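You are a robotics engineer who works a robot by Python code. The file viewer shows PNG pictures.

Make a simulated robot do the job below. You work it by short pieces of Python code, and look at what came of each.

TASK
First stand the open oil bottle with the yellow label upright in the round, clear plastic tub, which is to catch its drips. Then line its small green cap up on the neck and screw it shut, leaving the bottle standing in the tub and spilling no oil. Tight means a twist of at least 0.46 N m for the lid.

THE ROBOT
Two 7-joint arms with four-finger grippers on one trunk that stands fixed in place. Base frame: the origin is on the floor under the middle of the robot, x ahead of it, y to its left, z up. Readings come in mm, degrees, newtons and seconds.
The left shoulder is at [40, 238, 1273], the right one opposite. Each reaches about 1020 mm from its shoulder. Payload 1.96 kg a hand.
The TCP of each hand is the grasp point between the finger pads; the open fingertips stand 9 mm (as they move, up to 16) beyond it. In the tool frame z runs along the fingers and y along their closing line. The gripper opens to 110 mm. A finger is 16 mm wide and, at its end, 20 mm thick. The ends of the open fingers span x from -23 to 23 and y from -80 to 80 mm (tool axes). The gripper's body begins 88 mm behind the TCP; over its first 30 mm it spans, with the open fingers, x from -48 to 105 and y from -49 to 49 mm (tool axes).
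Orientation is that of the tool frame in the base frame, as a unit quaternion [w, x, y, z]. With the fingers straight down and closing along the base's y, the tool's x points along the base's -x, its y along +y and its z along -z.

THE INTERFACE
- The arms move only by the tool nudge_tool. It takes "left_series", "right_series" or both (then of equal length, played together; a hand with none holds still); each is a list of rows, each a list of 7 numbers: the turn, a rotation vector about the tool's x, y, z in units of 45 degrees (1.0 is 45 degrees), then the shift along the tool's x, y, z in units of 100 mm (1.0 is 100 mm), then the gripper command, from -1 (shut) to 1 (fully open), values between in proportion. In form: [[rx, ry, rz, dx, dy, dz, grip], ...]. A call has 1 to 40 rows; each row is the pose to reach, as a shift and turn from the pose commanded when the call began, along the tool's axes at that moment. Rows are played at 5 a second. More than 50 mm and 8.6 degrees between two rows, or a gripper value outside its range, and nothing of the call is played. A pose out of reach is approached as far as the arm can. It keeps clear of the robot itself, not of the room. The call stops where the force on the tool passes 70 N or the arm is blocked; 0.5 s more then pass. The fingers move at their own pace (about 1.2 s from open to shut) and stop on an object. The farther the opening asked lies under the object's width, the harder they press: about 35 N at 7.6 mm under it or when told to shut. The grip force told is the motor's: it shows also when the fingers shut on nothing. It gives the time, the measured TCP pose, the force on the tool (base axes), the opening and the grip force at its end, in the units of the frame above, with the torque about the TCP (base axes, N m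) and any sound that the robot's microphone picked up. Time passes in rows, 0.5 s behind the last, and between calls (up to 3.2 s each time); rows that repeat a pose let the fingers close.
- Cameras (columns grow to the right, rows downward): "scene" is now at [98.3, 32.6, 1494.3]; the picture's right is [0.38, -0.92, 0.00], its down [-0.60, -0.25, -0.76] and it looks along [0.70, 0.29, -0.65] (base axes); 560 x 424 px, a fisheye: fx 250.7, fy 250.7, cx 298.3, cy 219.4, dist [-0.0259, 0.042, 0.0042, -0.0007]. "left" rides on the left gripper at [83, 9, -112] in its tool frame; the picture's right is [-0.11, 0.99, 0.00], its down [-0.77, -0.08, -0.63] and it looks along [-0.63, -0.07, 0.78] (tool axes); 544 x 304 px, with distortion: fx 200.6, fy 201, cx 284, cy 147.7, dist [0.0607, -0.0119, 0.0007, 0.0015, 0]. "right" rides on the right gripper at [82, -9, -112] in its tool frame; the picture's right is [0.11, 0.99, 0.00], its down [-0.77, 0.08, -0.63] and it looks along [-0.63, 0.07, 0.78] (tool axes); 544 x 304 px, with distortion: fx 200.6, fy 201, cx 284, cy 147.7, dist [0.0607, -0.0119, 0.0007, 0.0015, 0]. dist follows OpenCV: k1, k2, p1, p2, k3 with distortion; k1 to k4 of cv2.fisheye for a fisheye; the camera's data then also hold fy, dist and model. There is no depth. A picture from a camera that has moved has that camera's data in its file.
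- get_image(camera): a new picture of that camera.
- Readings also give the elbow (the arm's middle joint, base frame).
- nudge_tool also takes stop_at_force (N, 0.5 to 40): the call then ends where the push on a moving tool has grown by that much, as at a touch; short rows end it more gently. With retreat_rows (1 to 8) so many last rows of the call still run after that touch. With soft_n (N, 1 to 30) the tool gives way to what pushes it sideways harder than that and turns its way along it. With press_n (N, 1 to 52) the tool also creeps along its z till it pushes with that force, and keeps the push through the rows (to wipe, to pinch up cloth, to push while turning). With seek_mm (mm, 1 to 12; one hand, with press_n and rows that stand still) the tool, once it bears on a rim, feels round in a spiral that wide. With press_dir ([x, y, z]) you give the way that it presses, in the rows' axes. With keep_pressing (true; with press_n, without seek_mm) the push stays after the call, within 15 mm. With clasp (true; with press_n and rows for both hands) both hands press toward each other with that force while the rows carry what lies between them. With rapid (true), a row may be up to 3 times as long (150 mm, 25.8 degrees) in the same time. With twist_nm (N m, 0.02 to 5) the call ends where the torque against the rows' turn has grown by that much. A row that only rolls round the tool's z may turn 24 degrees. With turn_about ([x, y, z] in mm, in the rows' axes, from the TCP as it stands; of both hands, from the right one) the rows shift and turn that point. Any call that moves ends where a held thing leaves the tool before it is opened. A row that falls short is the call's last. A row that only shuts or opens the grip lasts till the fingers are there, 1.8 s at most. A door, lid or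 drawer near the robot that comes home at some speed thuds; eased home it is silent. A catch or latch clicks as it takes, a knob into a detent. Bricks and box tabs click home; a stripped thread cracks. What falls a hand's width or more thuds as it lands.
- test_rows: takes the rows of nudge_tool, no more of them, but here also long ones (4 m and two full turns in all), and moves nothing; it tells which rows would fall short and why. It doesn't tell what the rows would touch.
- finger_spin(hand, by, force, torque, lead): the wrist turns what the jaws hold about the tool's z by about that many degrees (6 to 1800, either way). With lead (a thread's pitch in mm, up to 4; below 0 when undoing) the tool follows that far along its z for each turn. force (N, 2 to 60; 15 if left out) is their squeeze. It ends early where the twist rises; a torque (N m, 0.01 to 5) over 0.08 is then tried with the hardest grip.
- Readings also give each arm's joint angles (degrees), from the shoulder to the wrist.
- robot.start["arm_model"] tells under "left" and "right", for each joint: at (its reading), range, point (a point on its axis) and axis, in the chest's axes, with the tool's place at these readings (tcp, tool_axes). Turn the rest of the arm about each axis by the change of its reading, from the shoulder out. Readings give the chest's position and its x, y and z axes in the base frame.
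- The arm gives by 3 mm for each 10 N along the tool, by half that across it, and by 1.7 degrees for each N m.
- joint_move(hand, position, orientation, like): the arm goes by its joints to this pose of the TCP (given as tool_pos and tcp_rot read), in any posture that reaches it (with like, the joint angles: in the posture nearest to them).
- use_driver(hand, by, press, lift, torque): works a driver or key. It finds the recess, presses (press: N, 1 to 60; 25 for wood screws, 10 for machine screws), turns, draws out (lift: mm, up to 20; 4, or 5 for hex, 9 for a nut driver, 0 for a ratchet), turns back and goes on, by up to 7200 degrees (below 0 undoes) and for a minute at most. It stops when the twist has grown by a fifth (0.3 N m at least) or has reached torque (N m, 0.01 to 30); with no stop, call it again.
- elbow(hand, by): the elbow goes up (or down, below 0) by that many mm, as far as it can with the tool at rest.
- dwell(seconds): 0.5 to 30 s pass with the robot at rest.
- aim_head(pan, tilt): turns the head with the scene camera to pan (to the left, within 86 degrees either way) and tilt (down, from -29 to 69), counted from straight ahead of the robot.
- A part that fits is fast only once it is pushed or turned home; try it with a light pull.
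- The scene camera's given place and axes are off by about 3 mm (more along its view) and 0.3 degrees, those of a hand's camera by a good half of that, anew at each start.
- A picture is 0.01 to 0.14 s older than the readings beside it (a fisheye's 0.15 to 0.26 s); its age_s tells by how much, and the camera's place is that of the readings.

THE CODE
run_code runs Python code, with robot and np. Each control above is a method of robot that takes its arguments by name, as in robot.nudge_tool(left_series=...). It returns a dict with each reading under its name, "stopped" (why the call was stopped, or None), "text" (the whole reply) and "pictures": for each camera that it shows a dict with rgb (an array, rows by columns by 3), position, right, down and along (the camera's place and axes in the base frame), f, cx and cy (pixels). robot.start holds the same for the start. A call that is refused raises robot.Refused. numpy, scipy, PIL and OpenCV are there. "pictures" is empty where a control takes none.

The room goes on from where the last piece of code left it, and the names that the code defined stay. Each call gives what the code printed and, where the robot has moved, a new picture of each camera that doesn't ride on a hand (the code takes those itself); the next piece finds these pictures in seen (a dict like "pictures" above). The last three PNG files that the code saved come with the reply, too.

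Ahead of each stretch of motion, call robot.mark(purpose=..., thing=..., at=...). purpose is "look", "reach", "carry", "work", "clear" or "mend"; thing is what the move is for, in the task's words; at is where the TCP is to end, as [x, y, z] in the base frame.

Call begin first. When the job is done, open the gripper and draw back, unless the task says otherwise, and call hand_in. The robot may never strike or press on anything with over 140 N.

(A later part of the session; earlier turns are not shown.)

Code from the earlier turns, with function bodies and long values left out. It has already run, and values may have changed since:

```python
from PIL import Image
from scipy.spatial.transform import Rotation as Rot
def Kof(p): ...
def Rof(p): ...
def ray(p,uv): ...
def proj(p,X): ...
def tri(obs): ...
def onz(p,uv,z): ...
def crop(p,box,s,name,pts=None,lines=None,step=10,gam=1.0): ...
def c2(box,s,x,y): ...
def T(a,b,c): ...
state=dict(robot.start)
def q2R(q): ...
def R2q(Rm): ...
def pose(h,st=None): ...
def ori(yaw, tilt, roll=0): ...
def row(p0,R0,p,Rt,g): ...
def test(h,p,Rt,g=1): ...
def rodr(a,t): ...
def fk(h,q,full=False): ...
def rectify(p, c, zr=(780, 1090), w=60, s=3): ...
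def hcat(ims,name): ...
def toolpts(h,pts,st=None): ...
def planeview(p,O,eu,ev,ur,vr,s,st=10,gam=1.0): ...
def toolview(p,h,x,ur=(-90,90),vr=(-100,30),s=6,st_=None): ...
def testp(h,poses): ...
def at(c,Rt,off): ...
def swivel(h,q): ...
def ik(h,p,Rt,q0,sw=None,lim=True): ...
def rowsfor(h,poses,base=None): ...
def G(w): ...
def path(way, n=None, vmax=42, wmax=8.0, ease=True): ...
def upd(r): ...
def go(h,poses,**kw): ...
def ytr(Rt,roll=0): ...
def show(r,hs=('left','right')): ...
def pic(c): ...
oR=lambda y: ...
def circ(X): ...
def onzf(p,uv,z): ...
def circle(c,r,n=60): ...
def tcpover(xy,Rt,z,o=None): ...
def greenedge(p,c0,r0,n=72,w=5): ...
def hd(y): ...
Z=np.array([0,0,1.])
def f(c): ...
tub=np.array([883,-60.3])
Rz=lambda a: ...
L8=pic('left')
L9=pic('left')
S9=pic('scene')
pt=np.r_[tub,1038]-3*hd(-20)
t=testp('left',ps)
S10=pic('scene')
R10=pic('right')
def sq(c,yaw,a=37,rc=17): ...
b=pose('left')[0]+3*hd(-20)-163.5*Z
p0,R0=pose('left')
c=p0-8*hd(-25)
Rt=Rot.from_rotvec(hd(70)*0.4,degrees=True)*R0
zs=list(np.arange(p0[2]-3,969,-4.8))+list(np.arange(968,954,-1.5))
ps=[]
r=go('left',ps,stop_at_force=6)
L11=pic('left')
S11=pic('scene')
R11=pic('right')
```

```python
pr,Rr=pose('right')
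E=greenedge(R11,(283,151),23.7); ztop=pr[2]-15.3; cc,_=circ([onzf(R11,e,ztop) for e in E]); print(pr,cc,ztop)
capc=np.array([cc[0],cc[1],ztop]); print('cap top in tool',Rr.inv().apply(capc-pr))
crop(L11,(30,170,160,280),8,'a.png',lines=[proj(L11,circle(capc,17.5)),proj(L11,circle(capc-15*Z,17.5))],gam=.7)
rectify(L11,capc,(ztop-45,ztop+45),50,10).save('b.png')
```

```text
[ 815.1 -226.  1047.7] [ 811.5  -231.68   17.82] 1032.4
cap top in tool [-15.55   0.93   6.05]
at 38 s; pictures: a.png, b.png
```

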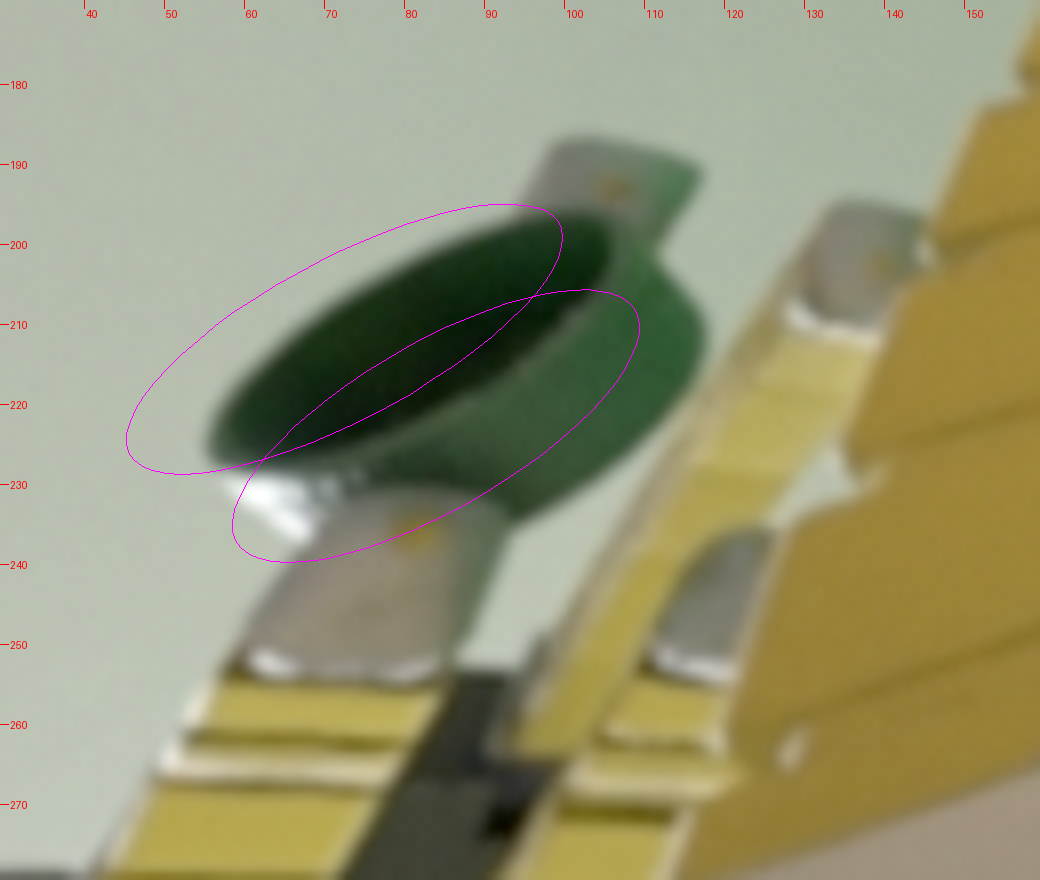

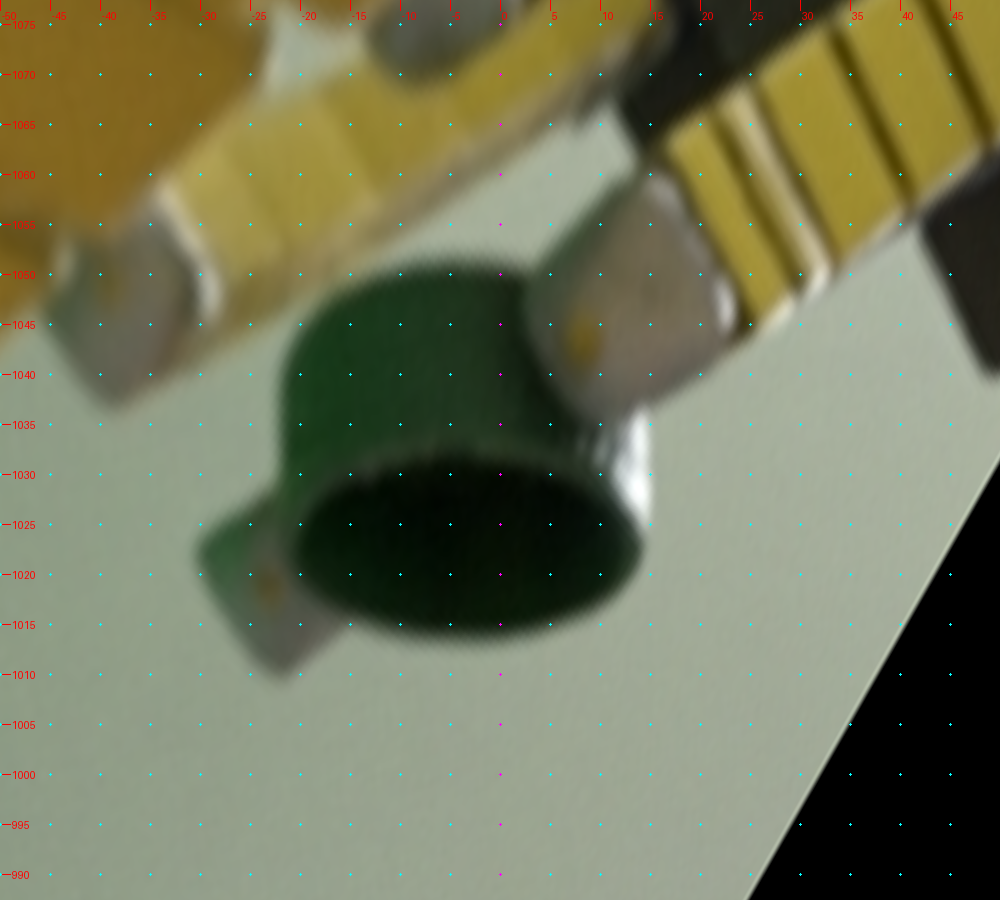

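```python
capT=np.array([-15.5,0.3,6.0])   # cap's top centre in the right tool frame
neck=np.array([882,-59.]); Y0=62
pr,Rr=pose('right'); pl,Rl=pose('left')
ph=tcpover(neck-45*hd(Y0)[:2],oR(Y0),1124,capT)
psr=path([(pr,Rr,-1),(np.array([832,-170,1105.]),oR(56),-1),(ph,oR(Y0),-1)],vmax=18)
psr=[(pr,Rr,-1)]*0+psr
psl=[(pl-0.8*Z,Rl,-1)]+[(pl-0.8*Z,Rl,G(90))]*(len(psr)-1)
kw=dict(left_series=rowsfor('left',psl),right_series=rowsfor('right',psr))
t=robot.test_rows(**kw)['text']; print(len(psr),ph,t)
if 'every' in t:
    robot.mark(purpose='carry',thing='small green cap',at=[float(x) for x in tcpover(neck,oR(Y0),1098,capT)])
    r=upd(robot.nudge_tool(**kw)); show(r)
    L12=pic('left'); S12=pic('scene'); R12=pic('right'); st12=dict(state)
    crop(R12,(200,40,380,190),6,'a.png',lines=[proj(R12,circle([882,-59,1078],13))])
    crop(L12,(190,160,370,280),6,'b.png')
    crop(S12,(360,140,470,260),7,'c.png')
```

```text
13 [ 863.76  -92.66 1124.  ] every row is in reach
t 40.7 stopped: None
left [874.7, -56.9, 964.5] ytr [-19.98  84.5   -0.06] F [0.1, 0.3, 0.0] T [-0.01, -0.03, -0.01] w 91.0 g 1.4 q [56.1, 6.5, -69.7, 59.2, -26.0, -32.4, 98.7]
right [863.9, -92.4, 1123.4] ytr [61.82 45.06 -0.25] F [0.3, 0.2, -0.3] T [0.03, 0.02, 0.02] w 33.9 g 35.3 q [84.4, 19.2, -71.3, 47.2, -98.2, 73.8, -61.5]
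at 41 s; pictures: scene, a.png, b.png, c.png
```

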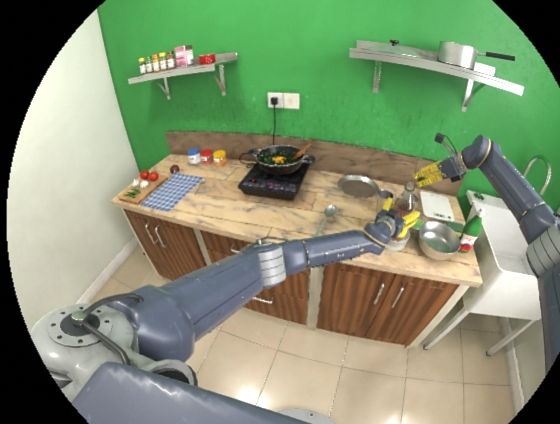

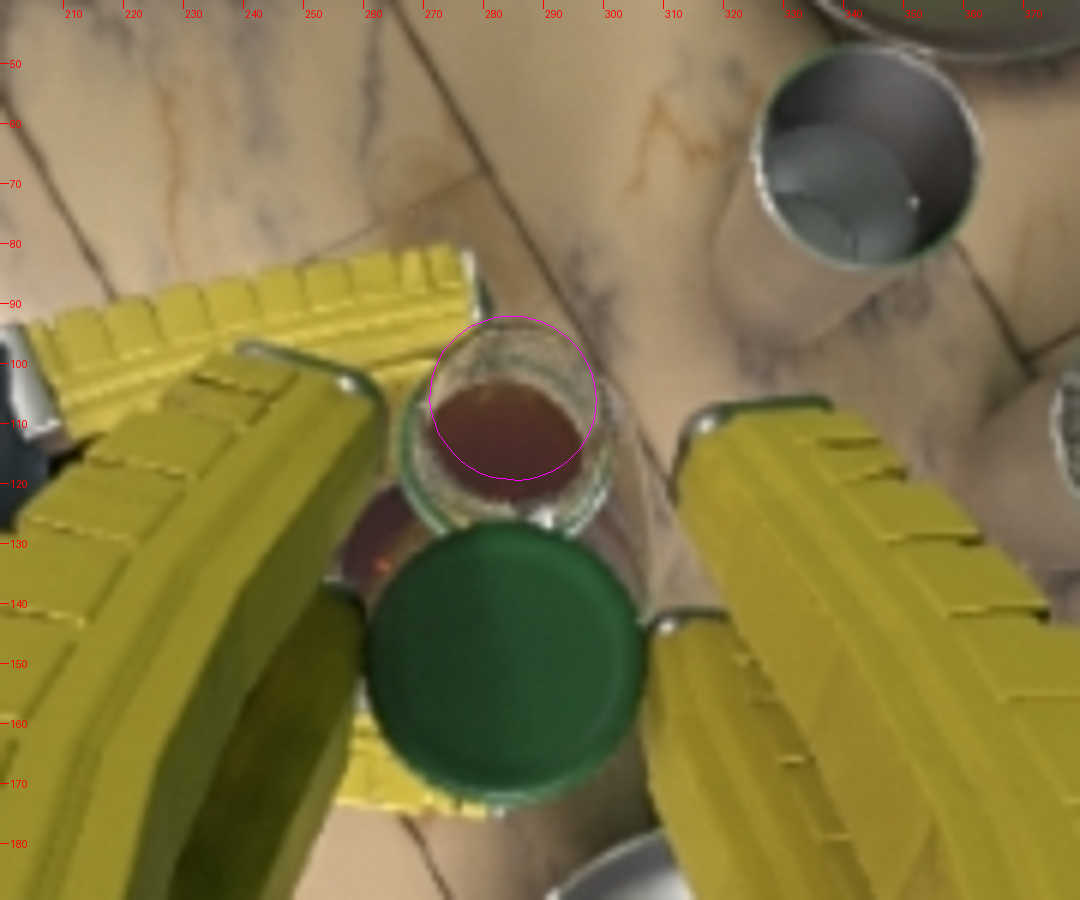

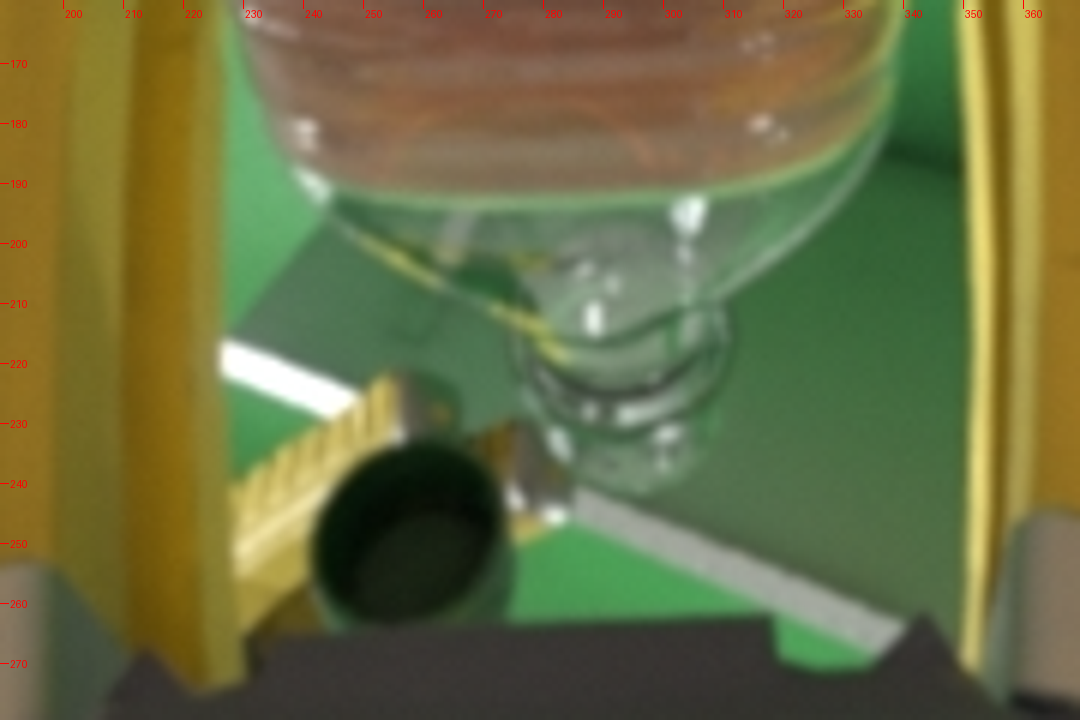

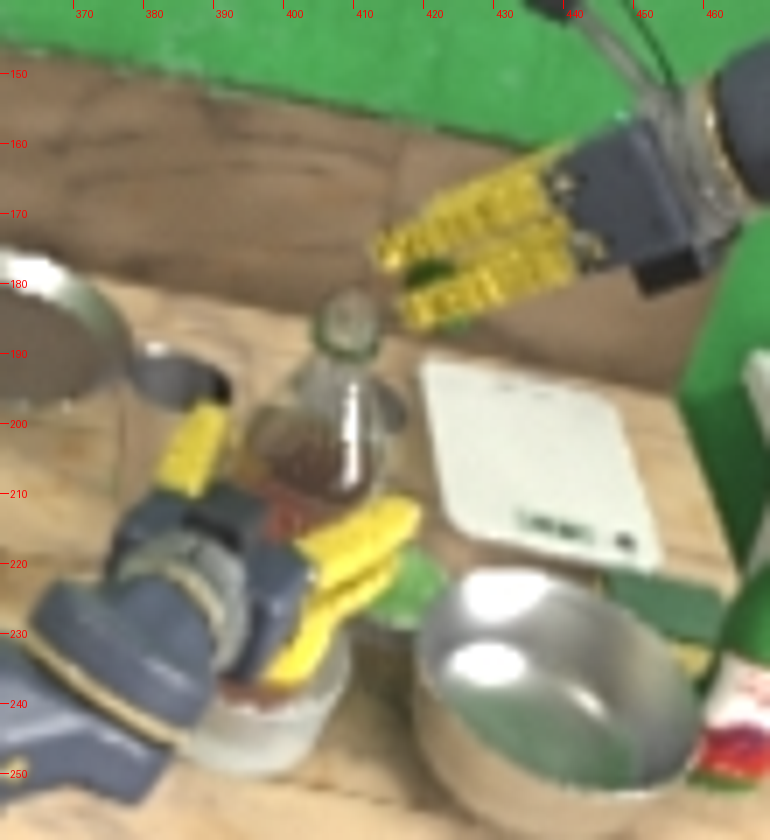

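```python
pl,Rl=pose('left')
robot.mark(purpose='reach',thing='open oil bottle with the yellow label',at=[float(x) for x in pl])
pg=pl+0.7*hd(-110)
r=go('left',[(pg,Rl,G(85)),(pg,Rl,G(79)),(pg,Rl,-1)]); show(r)
L13=pic('left'); S13=pic('scene'); R13=pic('right'); st13=dict(state)
def avg(c,n=4):
    ps=[pic(c) for _ in range(n)]; p=dict(ps[0]); p['rgb']=np.mean([q['rgb'] for q in ps],0).round().astype(np.uint8); return p
R13=avg('right'); L13=avg('left')
crop(R13,(255,80,315,140),16,'a.png',step=5)
crop(L13,(235,195,320,270),12,'b.png',step=5)
print(R13['position'],L13['position'])
```

```text
t 42.4 stopped: None
left [874.2, -57.7, 962.4] ytr [-19.97  84.47   0.1 ] F [-0.4, 0.9, 1.2] T [0.03, 0.01, 0.04] w 75.3 g 33.2 q [56.1, 6.3, -69.7, 59.1, -25.8, -32.7, 98.4]
right [863.8, -92.2, 1123.2] ytr [61.82 45.06 -0.25] F [0.1, -0.1, -0.4] T [0.0, -0.01, -0.03] w 33.9 g 34.9 q [84.4, 19.2, -71.3, 47.2, -98.2, 73.8, -61.5]
[ 844.6 -105.6 1260.3] [764.9  -7.2 892.2]
at 42 s; pictures: scene, a.png, b.png
```

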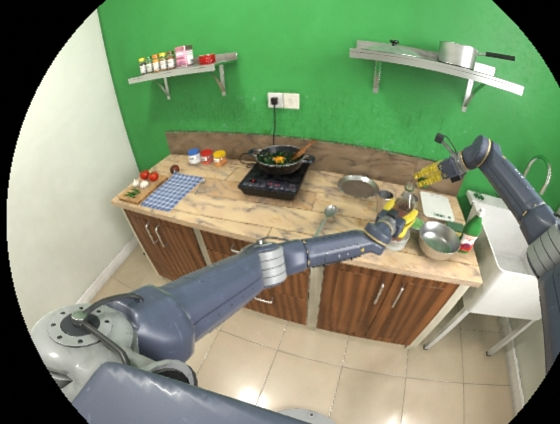

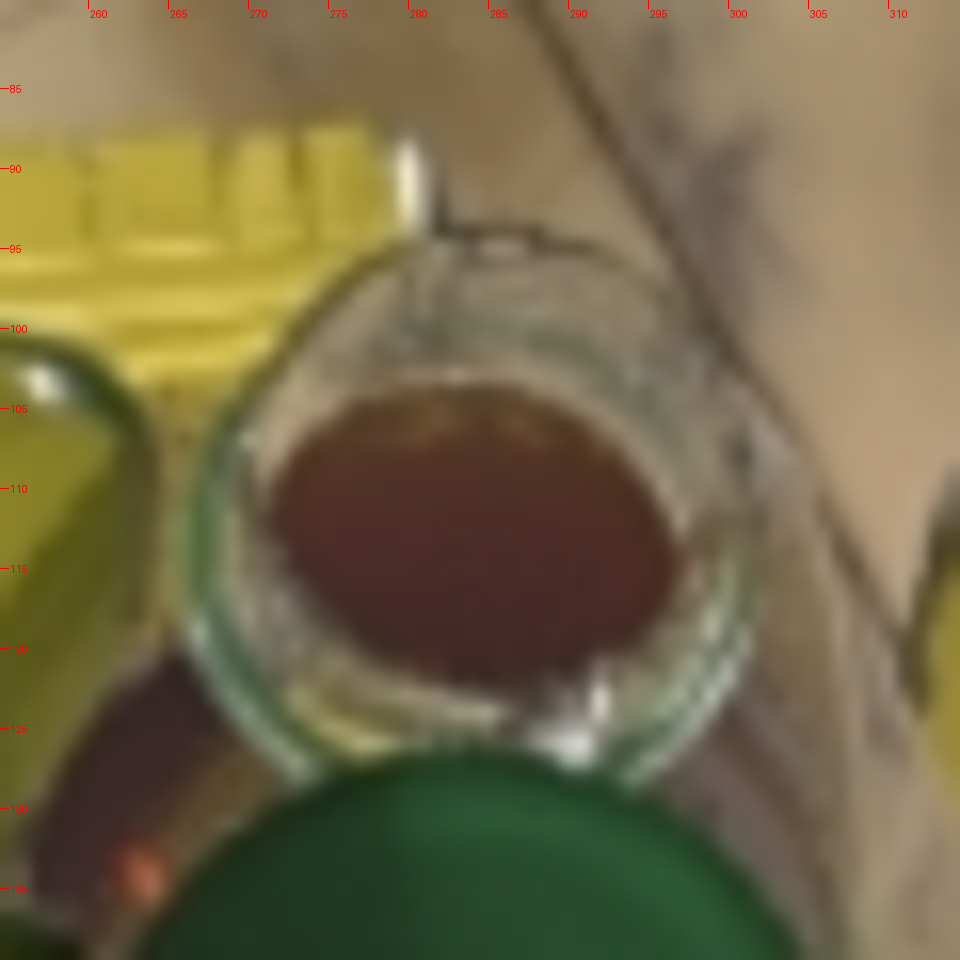

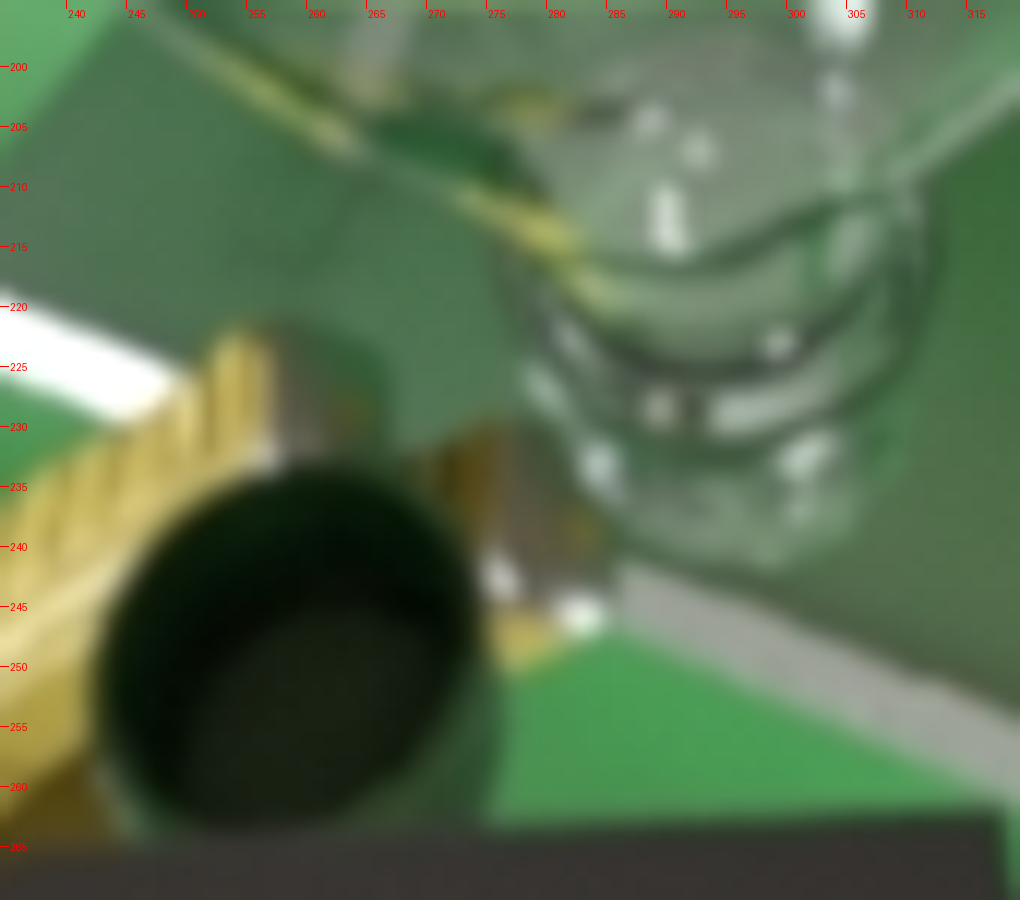

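```python
cv=lambda pts:[c2((255,80),16,*p) for p in pts]
fl=cv([(180,540),(188,620),(240,720),(300,780),(640,785),(720,712),(760,600),(763,540),(203,440),(265,360)])
mo=cv([(272,525),(330,615),(420,672),(500,688),(620,645),(688,545)])
nb=cv([(270,515),(300,440),(380,392),(460,382),(560,402),(640,460),(688,545)])
mt=cv([(290,330),(360,268),(420,240),(580,243),(670,290),(730,380)])
for z in (1052,1056,1060): print('flange',z,circ([onzf(R13,e,z) for e in fl]))
for z in (1072,1076,1080): print('mouth in',z,circ([onzf(R13,e,z) for e in mo]),'out',circ([onzf(R13,e,z) for e in mt]))
pr,Rr=pose('right'); E=greenedge(R13,(283,151),23.7)
for dz in (11,13,15): print('cap',dz,circ([onzf(R13,e,pr[2]-dz) for e in E]))
cl=lambda pts:[c2((235,195),12,*p) for p in pts]
fl2=cl([(490,260),(520,350),(600,432),(715,460),(830,420),(910,350),(942,250)])
for z in (1052,1056,1060): print('flangeL',z,circ([onzf(L13,e,z) for e in fl2]))
cb=cl([(92,680),(135,560),(230,478),(320,460),(420,500),(478,600),(470,700),(400,795),(130,800)])
for z in (1092,1096,1100): print('capL',z,circ([onzf(L13,e,z) for e in cb]))
hcat([rectify(L13,(880,-60),(1020,1130),70,6),rectify(S13,(880,-60),(1020,1130),40,6)],'a.png')
```

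```text
flange 1052 (array([882.63, -60.03,  19.34]), np.float64(0.15634555296220326))
flange 1056 (array([881.9 , -60.91,  18.96]), np.float64(0.15368537520568673))
flange 1060 (array([881.17, -61.78,  18.59]), np.float64(0.15101654149617474))
mouth in 1072 (array([881.61, -60.06,  13.15]), np.float64(0.15392018492481738)) out (array([882.36, -60.85,  15.41]), np.float64(0.10816488832099698))
mouth in 1076 (array([880.82, -61.02,  12.87]), np.float64(0.150657633619922)) out (array([881.55, -61.8 ,  15.08]), np.float64(0.1060448175608067))
mouth in 1080 (array([880.03, -61.99,  12.59]), np.float64(0.14739464415559814)) out (array([880.75, -62.75,  14.75]), np.float64(0.10391619556651548))
cap 11 (array([860.59, -98.07,  17.55]), np.float64(0.29995774179549384))
cap 13 (array([860.8 , -97.97,  17.79]), np.float64(0.30393635913744954))
cap 15 (array([861.02, -97.87,  18.03]), np.float64(0.3079135666497076))
flangeL 1052 (array([879.63, -59.04,  17.85]), np.float64(0.24923734803919828))
flangeL 1056 (array([882.5 , -60.34,  18.29]), np.float64(0.2550872151512407))
flangeL 1060 (array([885.38, -61.64,  18.74]), np.float64(0.2609301467376345))
capL 1092 (array([859.76, -95.24,  17.08]), np.float64(0.21915523734209963))
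capL 1096 (array([861.66, -97.01,  17.43]), np.float64(0.22340069396262485))
capL 1100 (array([863.56, -98.77,  17.77]), np.float64(0.22764220671981011))
at 42 s; pictures: a.png
```

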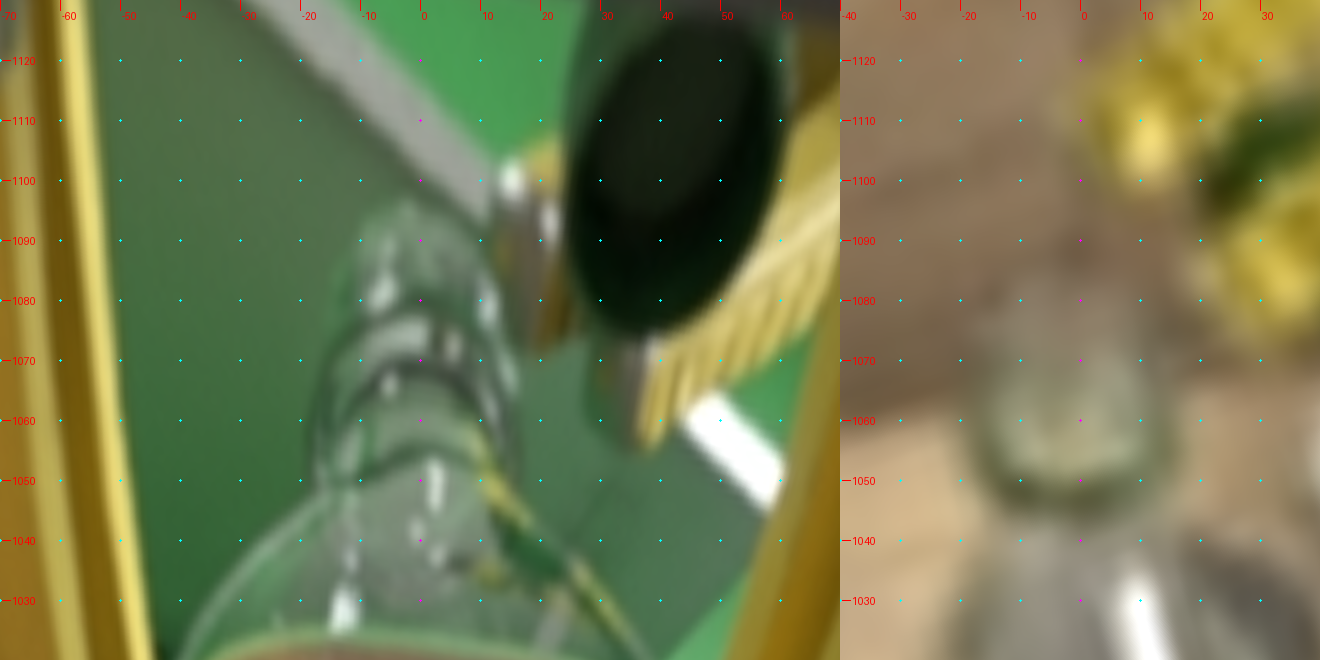

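```python
pr,Rr=pose('right')
capT=Rr.inv().apply(np.array([860.7,-97.8,pr[2]-11])-pr); print(capT)
pt=pr+[20.8,36.9,-15.5]
robot.mark(purpose='carry',thing='small green cap',at=[float(pt[0]),float(pt[1]),1092])
ps=path([(pr,Rr,-1),(pr+[16,28.5,-6],Rr,-1),(pt,Rr,-1)],vmax=10)
r=go('right',ps); show(r)
R14=avg('right'); L14=avg('left'); S14=avg('scene'); st14=dict(state)
crop(R14,(235,100,335,200),9,'a.png',step=5,lines=[proj(R14,circle([882,-60.8,1055.5],19))])
crop(L14,(255,195,335,270),12,'b.png',step=5,lines=[proj(L14,circle([882.1,-60.2,1055.5],18.3)),proj(L14,circle([882.1,-60.2,1080],17.4))])
hcat([rectify(L14,(882,-60.2),(1020,1130),50,6),rectify(S14,(882,-60.2),(1020,1130),40,6)],'c.png')
```

```text
[-12.31  -0.14   3.24]
t 44.1 stopped: None
left [874.2, -57.7, 962.4] ytr [-19.97  84.47   0.1 ] F [0.9, -0.3, 1.0] T [0.08, -0.02, 0.0] w 75.3 g 33.9 q [56.1, 6.3, -69.7, 59.1, -25.8, -32.6, 98.4]
right [884.2, -53.1, 1107.9] ytr [61.82 45.06 -0.25] F [-0.6, 0.0, 0.0] T [-0.01, 0.02, -0.04] w 33.9 g 34.3 q [84.7, 11.7, -71.2, 35.6, -97.2, 73.2, -66.5]
at 44 s; pictures: scene, a.png, b.png, c.png
```

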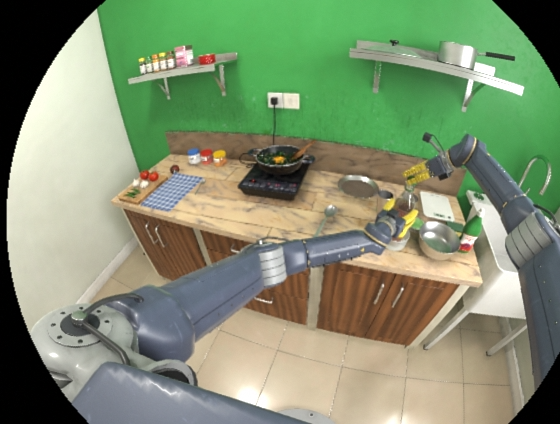

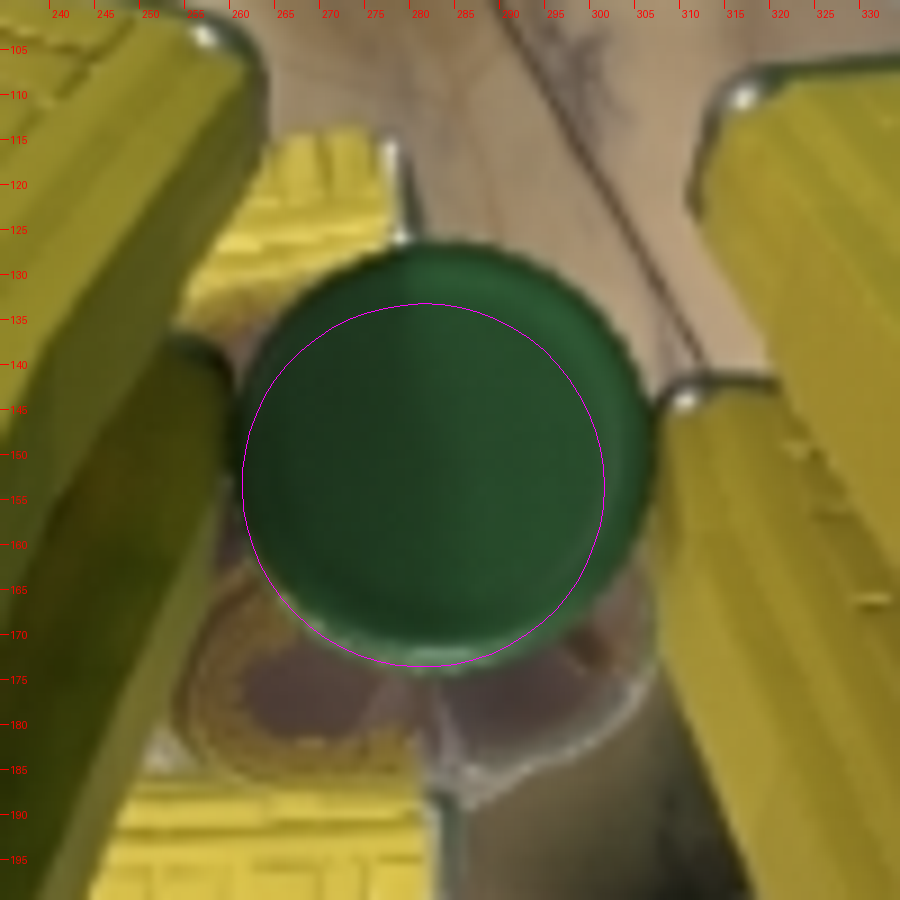

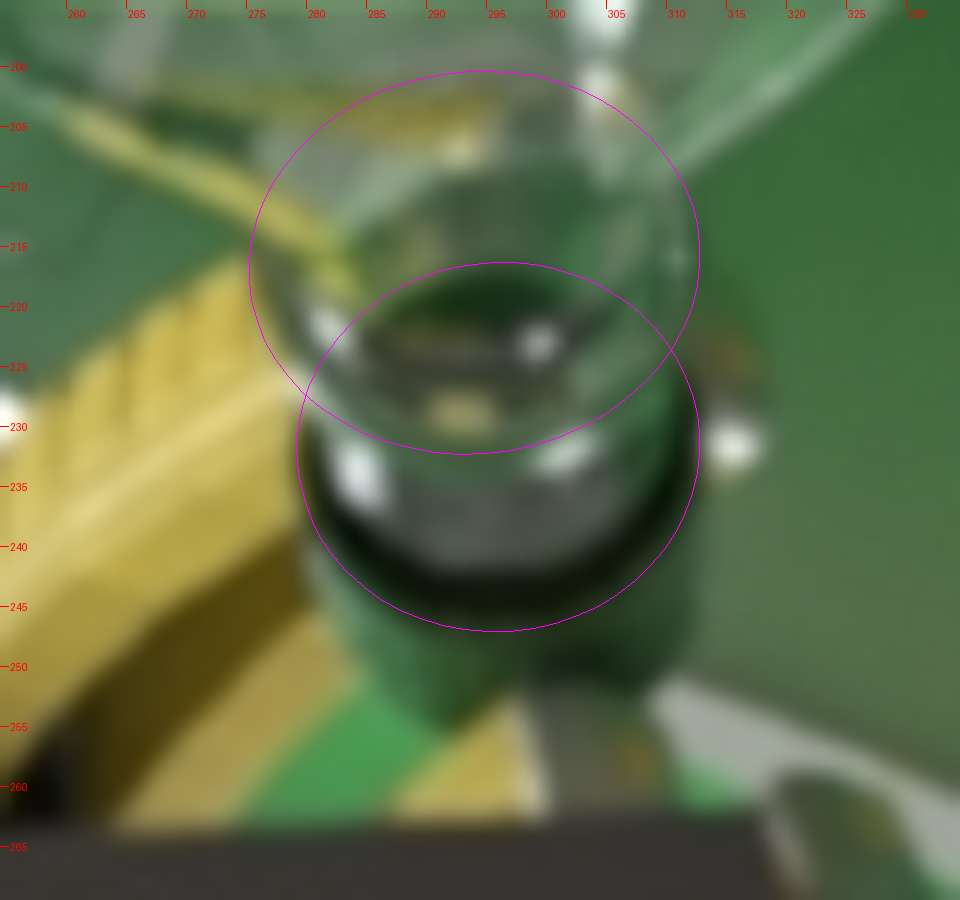

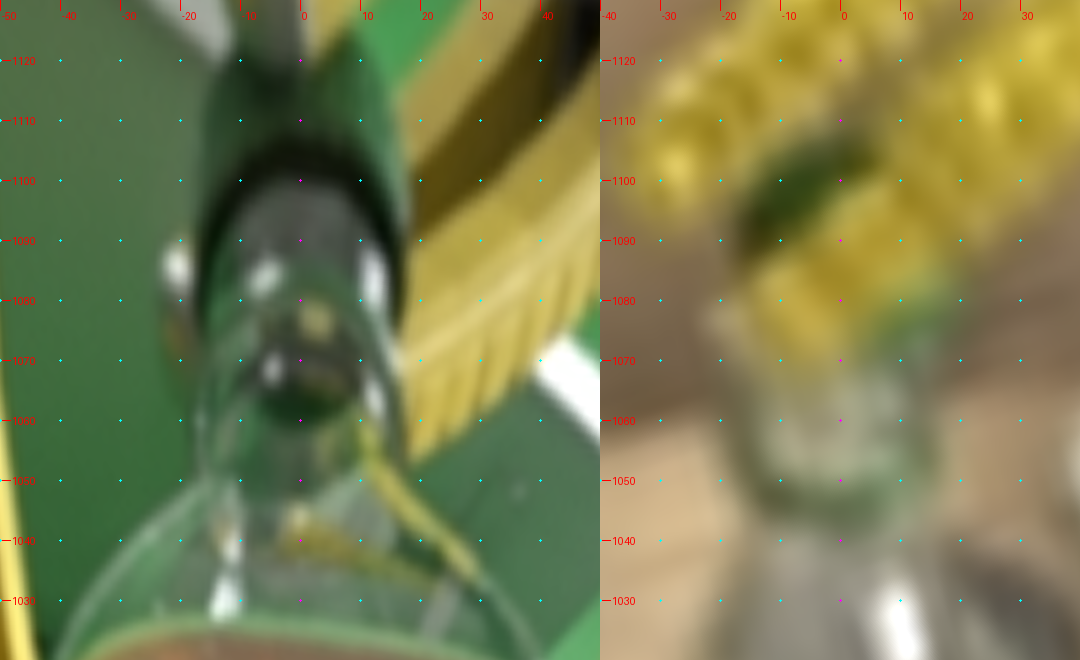

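```python
pr,Rr=pose('right')
ps=[(pr-dz*Z,Rr,-1) for dz in np.arange(1.5,21,1.5)]
r=go('right',ps,stop_at_force=3.5); show(r); print([l for l in r['text'].split('\n') if 'sound' in l.lower() or 'hear' in l.lower()])
R15=avg('right'); L15=avg('left'); S15=avg('scene'); st15=dict(state)
print(circ(greenedge(R15,(283,151),23.7)))
crop(R15,(235,100,335,200),7,'a.png',step=5)
zb=1080+pose('right')[0][2]-1107.9
crop(L15,(255,195,335,270),12,'b.png',step=5,lines=[proj(L15,circle([882.1,-60.2,1055.5],18.3)),proj(L15,circle([882.1,-60.2,zb],17.4))])
hcat([rectify(L15,(882,-60.2),(1020,1130),50,6),rectify(S15,(882,-60.2),(1020,1130),40,6)],'c.png')
```

```text
t 47.5 stopped: stopped in row 13 (right hand): the force on the tool changed by as much as was asked; the commanded pose now lies on the row's line, as far along as the tool got
left [874.1, -57.6, 962.4] ytr [-20.13  84.47   0.09] F [-0.8, -0.1, -0.2] T [0.0, -0.03, 0.04] w 75.3 g 33.5 q [56.1, 6.4, -69.7, 59.2, -25.8, -32.7, 98.4]
right [883.7, -54.2, 1092.4] ytr [61.79 45.02 -0.22] F [1.4, -1.5, 1.4] T [0.03, -0.01, 0.05] w 33.9 g 34.4 q [83.5, 11.5, -71.0, 35.3, -96.9, 72.2, -67.1]
[]
(array([283.52, 150.51,  23.63]), np.float64(0.2977051233146372))
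at 48 s; pictures: scene, a.png, b.png, c.png
```

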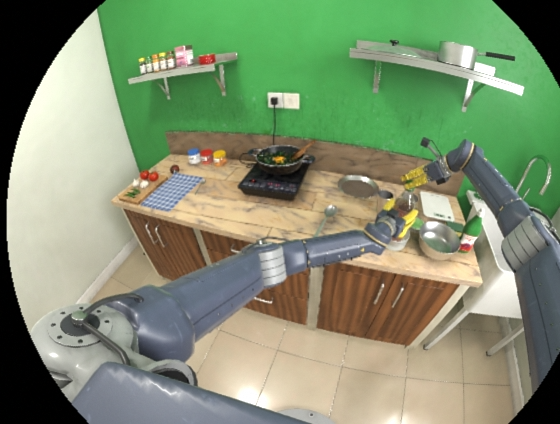

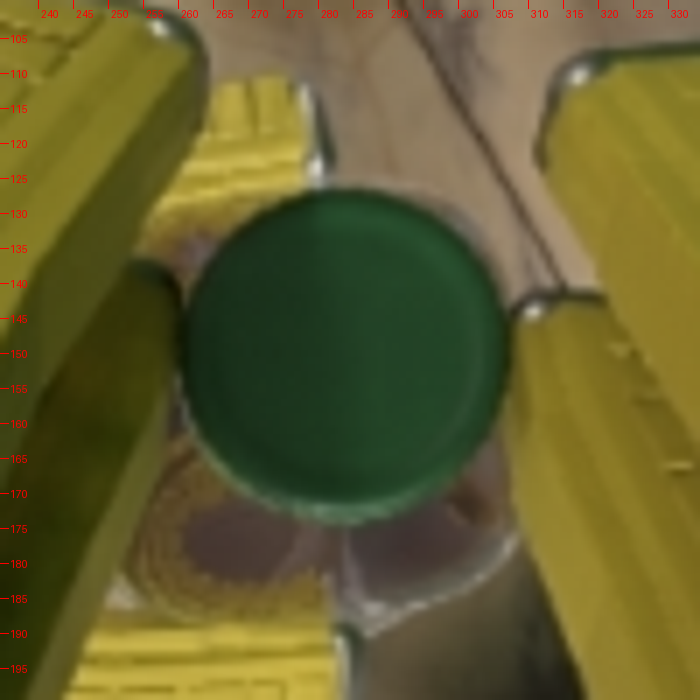

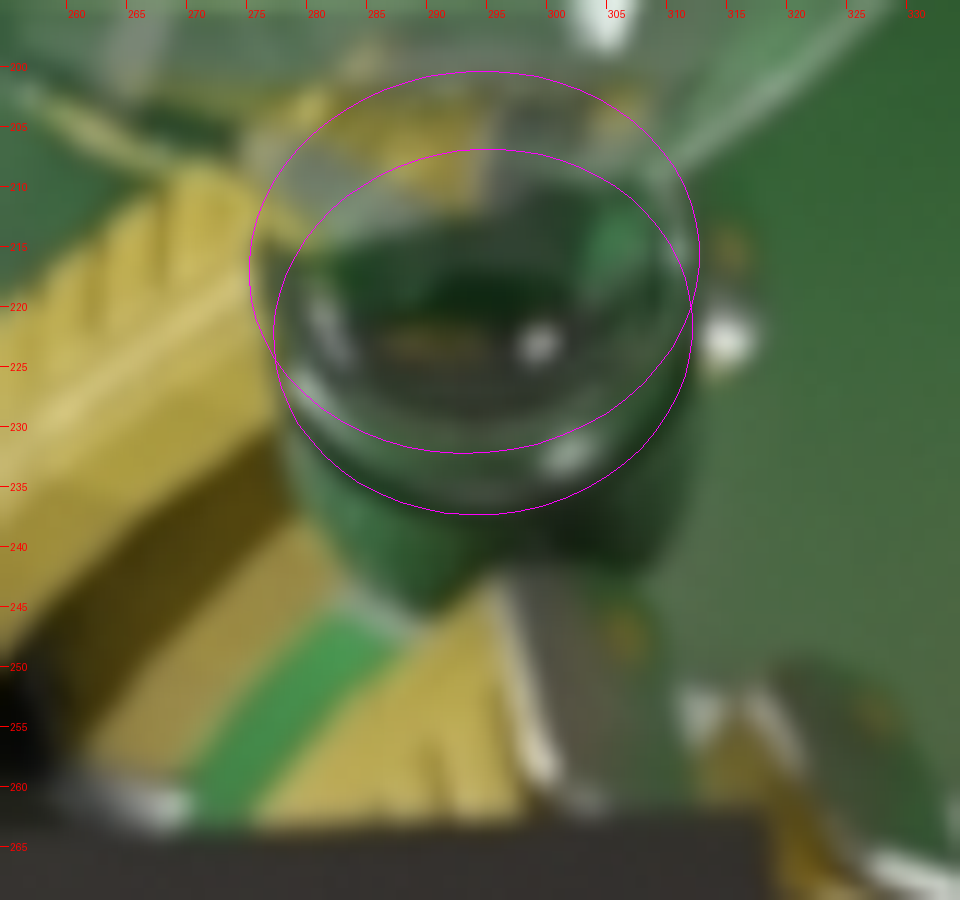

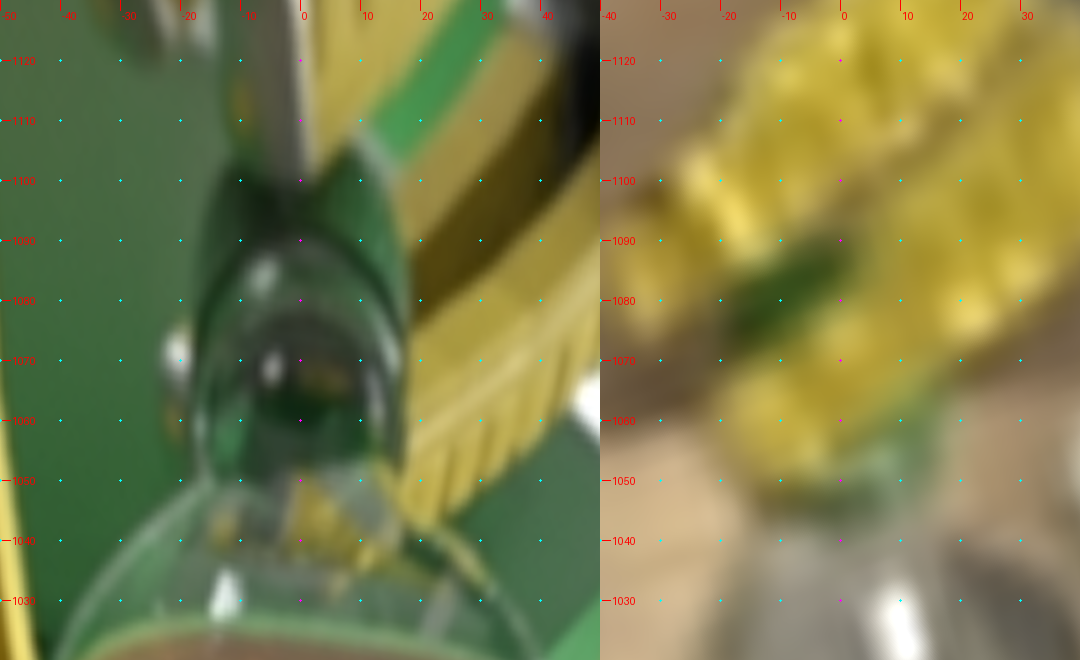

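```python
def turnrows(angles,g=-1,shift=None):
    pr,Rr=pose('right'); dn=Rr.inv().apply([0,0,-1.]); out=[]
    for i,a in enumerate(angles):
        s=np.zeros(3) if shift is None else Rr.inv().apply(shift[i])/100
        out.append([float(x) for x in list(dn*a/45)+list(s)+[g if np.isscalar(g) else g[i]]])
    return out,[float(x) for x in dn]
def ramp(total,step):
    n=int(np.ceil(abs(total)/step))+1; w=np.ones(n); w[0]=w[-1]=.5; return list(np.cumsum(w)/w.sum()*total)
def extra(r): 
    ks=('time','left_','right_','chest','head'); print([l for l in r['text'].split('\n') if not l.startswith(ks)])
def axtorque(r):
    c=np.array([882,-60.5,1070]); o=[]
    for h in('right','left'):
        o.append(round(float((np.array(r[h+'_torque'])+np.cross((np.array(r[h+'_tool_pos'])-c)/1000,r[h+'_ft_force']))[2]),3))
    return o
def look():
    global Rn,Ln,Sn
    Rn=avg('right'); Ln=avg('left'); Sn=avg('scene')
    print('cap px',circ(greenedge(Rn,(283,151),23.7)))
    hcat([crop(Rn,(225,90,345,210),5,'a.png',step=10,gam=.7),crop(Ln,(255,195,335,270),8,'b.png',step=5,lines=[proj(Ln,circle([882.1,-60.2,1055.5],18.3))],gam=.7)],'a.png')
    crop(Sn,(350,130,470,260),6,'b.png')
rows,dn=turnrows(ramp(98,7))
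t=robot.test_rows(right_series=rows,turn_about=[float(x) for x in capT])['text'] if False else robot.test_rows(right_series=rows)['text']; print(len(rows),t)
pr,Rr=pose('right'); cc=pr+Rr.apply(capT); pe=cc+Rz(-98).apply(pr-cc)
print(testp('right',[(cc+Rz(-a).apply(pr-cc),Rz(-a)*Rr,-1) for a in ramp(98,7)]))
robot.mark(purpose='work',thing='small green cap',at=[float(x) for x in pe])
r=upd(robot.nudge_tool(right_series=rows,turn_about=[float(x) for x in capT],press_n=5,press_dir=dn,twist_nm=0.3)); show(r); extra(r); print(axtorque(r)); look()
```

```text
15 every row is in reach
every row is in reach
t 51.0 stopped: None
left [873.9, -58.0, 962.4] ytr [-20.21  84.61   0.19] F [-0.9, -1.4, 0.2] T [0.01, -0.03, 0.0] w 75.3 g 33.3 q [56.1, 6.3, -69.7, 59.1, -26.0, -32.6, 98.4]
right [887.4, -64.2, 1090.6] ytr [-35.7   44.91   0.35] F [0.5, 1.5, 4.5] T [0.05, 0.01, 0.03] w 34.8 g 34.1 q [89.8, -3.7, -94.9, 38.7, -159.5, 94.8, 55.4]
["right joints allow a turn about the tool's z of: [120.0, -240.0]"]
[0.04, 0.014]
cap px (array([283.72, 150.46,  23.46]), np.float64(0.5166320525704041))
at 51 s; pictures: scene, a.png, b.png
```

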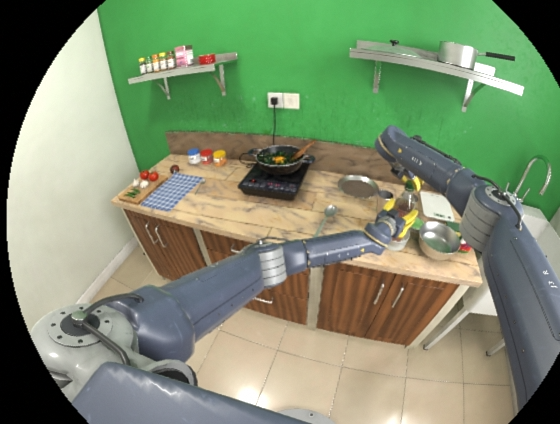

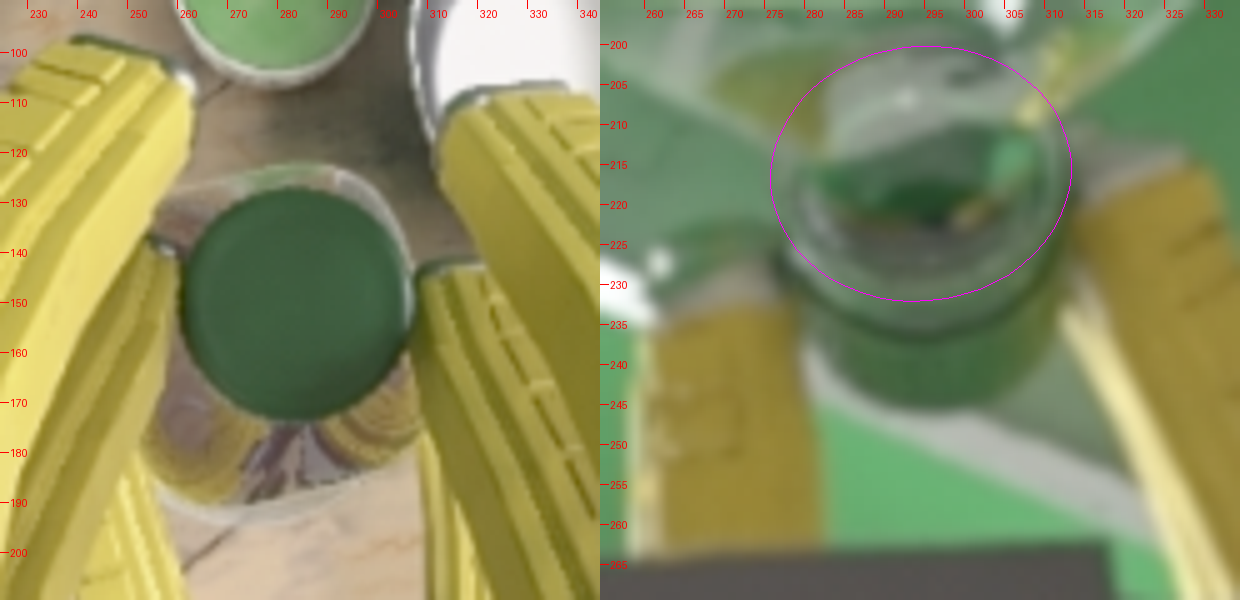

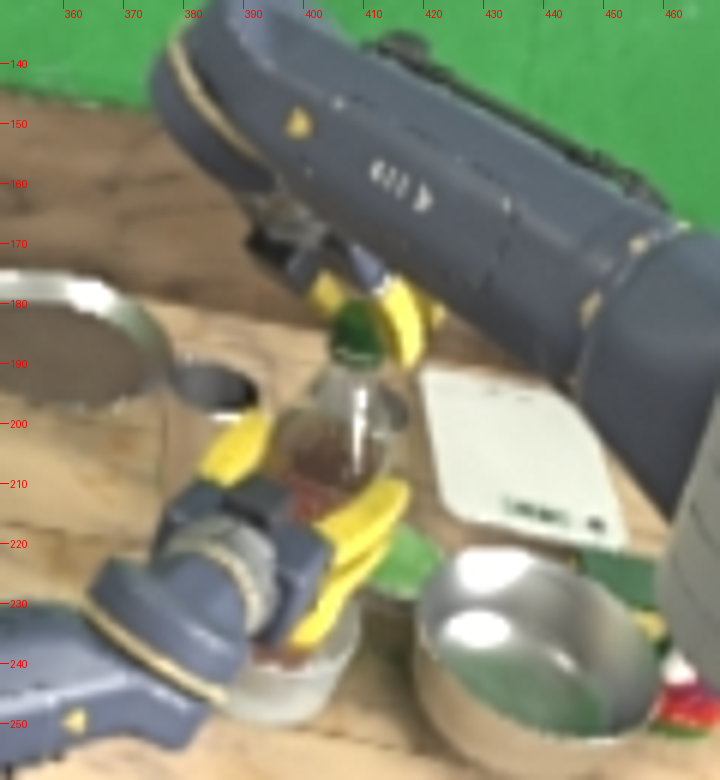

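```python
TA=[float(x) for x in capT]
def back(total,dz=0,dxy=(0,0)):
    an=[0]+ramp(-total,8.4); n=len(an)
    g=[G(47)]*(n-1)+[G(42)]+[-1]; an=an+[an[-1]]
    sh=[np.array([dxy[0],dxy[1],dz])*abs(a)/total for a in an]
    rows,dn=turnrows(an,g,sh)
    pr,Rr=pose('right'); cc=pr+Rr.apply(capT); pe=cc+Rz(total).apply(pr-cc)
    robot.mark(purpose='work',thing='small green cap',at=[float(x) for x in pe])
    r=upd(robot.nudge_tool(right_series=rows,turn_about=TA)); show(r); extra(r); return r
def stroke(total,step=7,tw=0.3,press=4):
    rows,dn=turnrows(ramp(total,step))
    pr,Rr=pose('right'); cc=pr+Rr.apply(capT); pe=cc+Rz(-total).apply(pr-cc)
    robot.mark(purpose='work',thing='small green cap',at=[float(x) for x in pe])
    r=upd(robot.nudge_tool(right_series=rows,turn_about=TA,press_n=press,press_dir=dn,twist_nm=tw)); show(r); extra(r); print('axis torque',axtorque(r)); return r
r=back(98,-0.5); look()
```

```text
t 55.9 stopped: None
left [874.5, -57.3, 962.4] ytr [-19.98  84.34  -0.09] F [0.5, 1.9, -0.5] T [-0.09, 0.14, 0.01] w 75.3 g 32.5 q [56.2, 6.4, -69.7, 59.1, -25.3, -32.7, 98.2]
right [883.7, -56.8, 1089.7] ytr [62.4  44.64  0.46] F [-2.2, -1.8, 2.8] T [-0.08, -0.05, -0.05] w 33.8 g 34.5 q [86.4, 11.7, -82.3, 34.0, -84.5, 68.7, -67.8]
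["right joints allow a turn about the tool's z of: [240.0, -100.0]"]
cap px (array([284.15, 148.66,  23.76]), np.float64(0.2570231804654475))
at 56 s; pictures: scene, a.png, b.png
```

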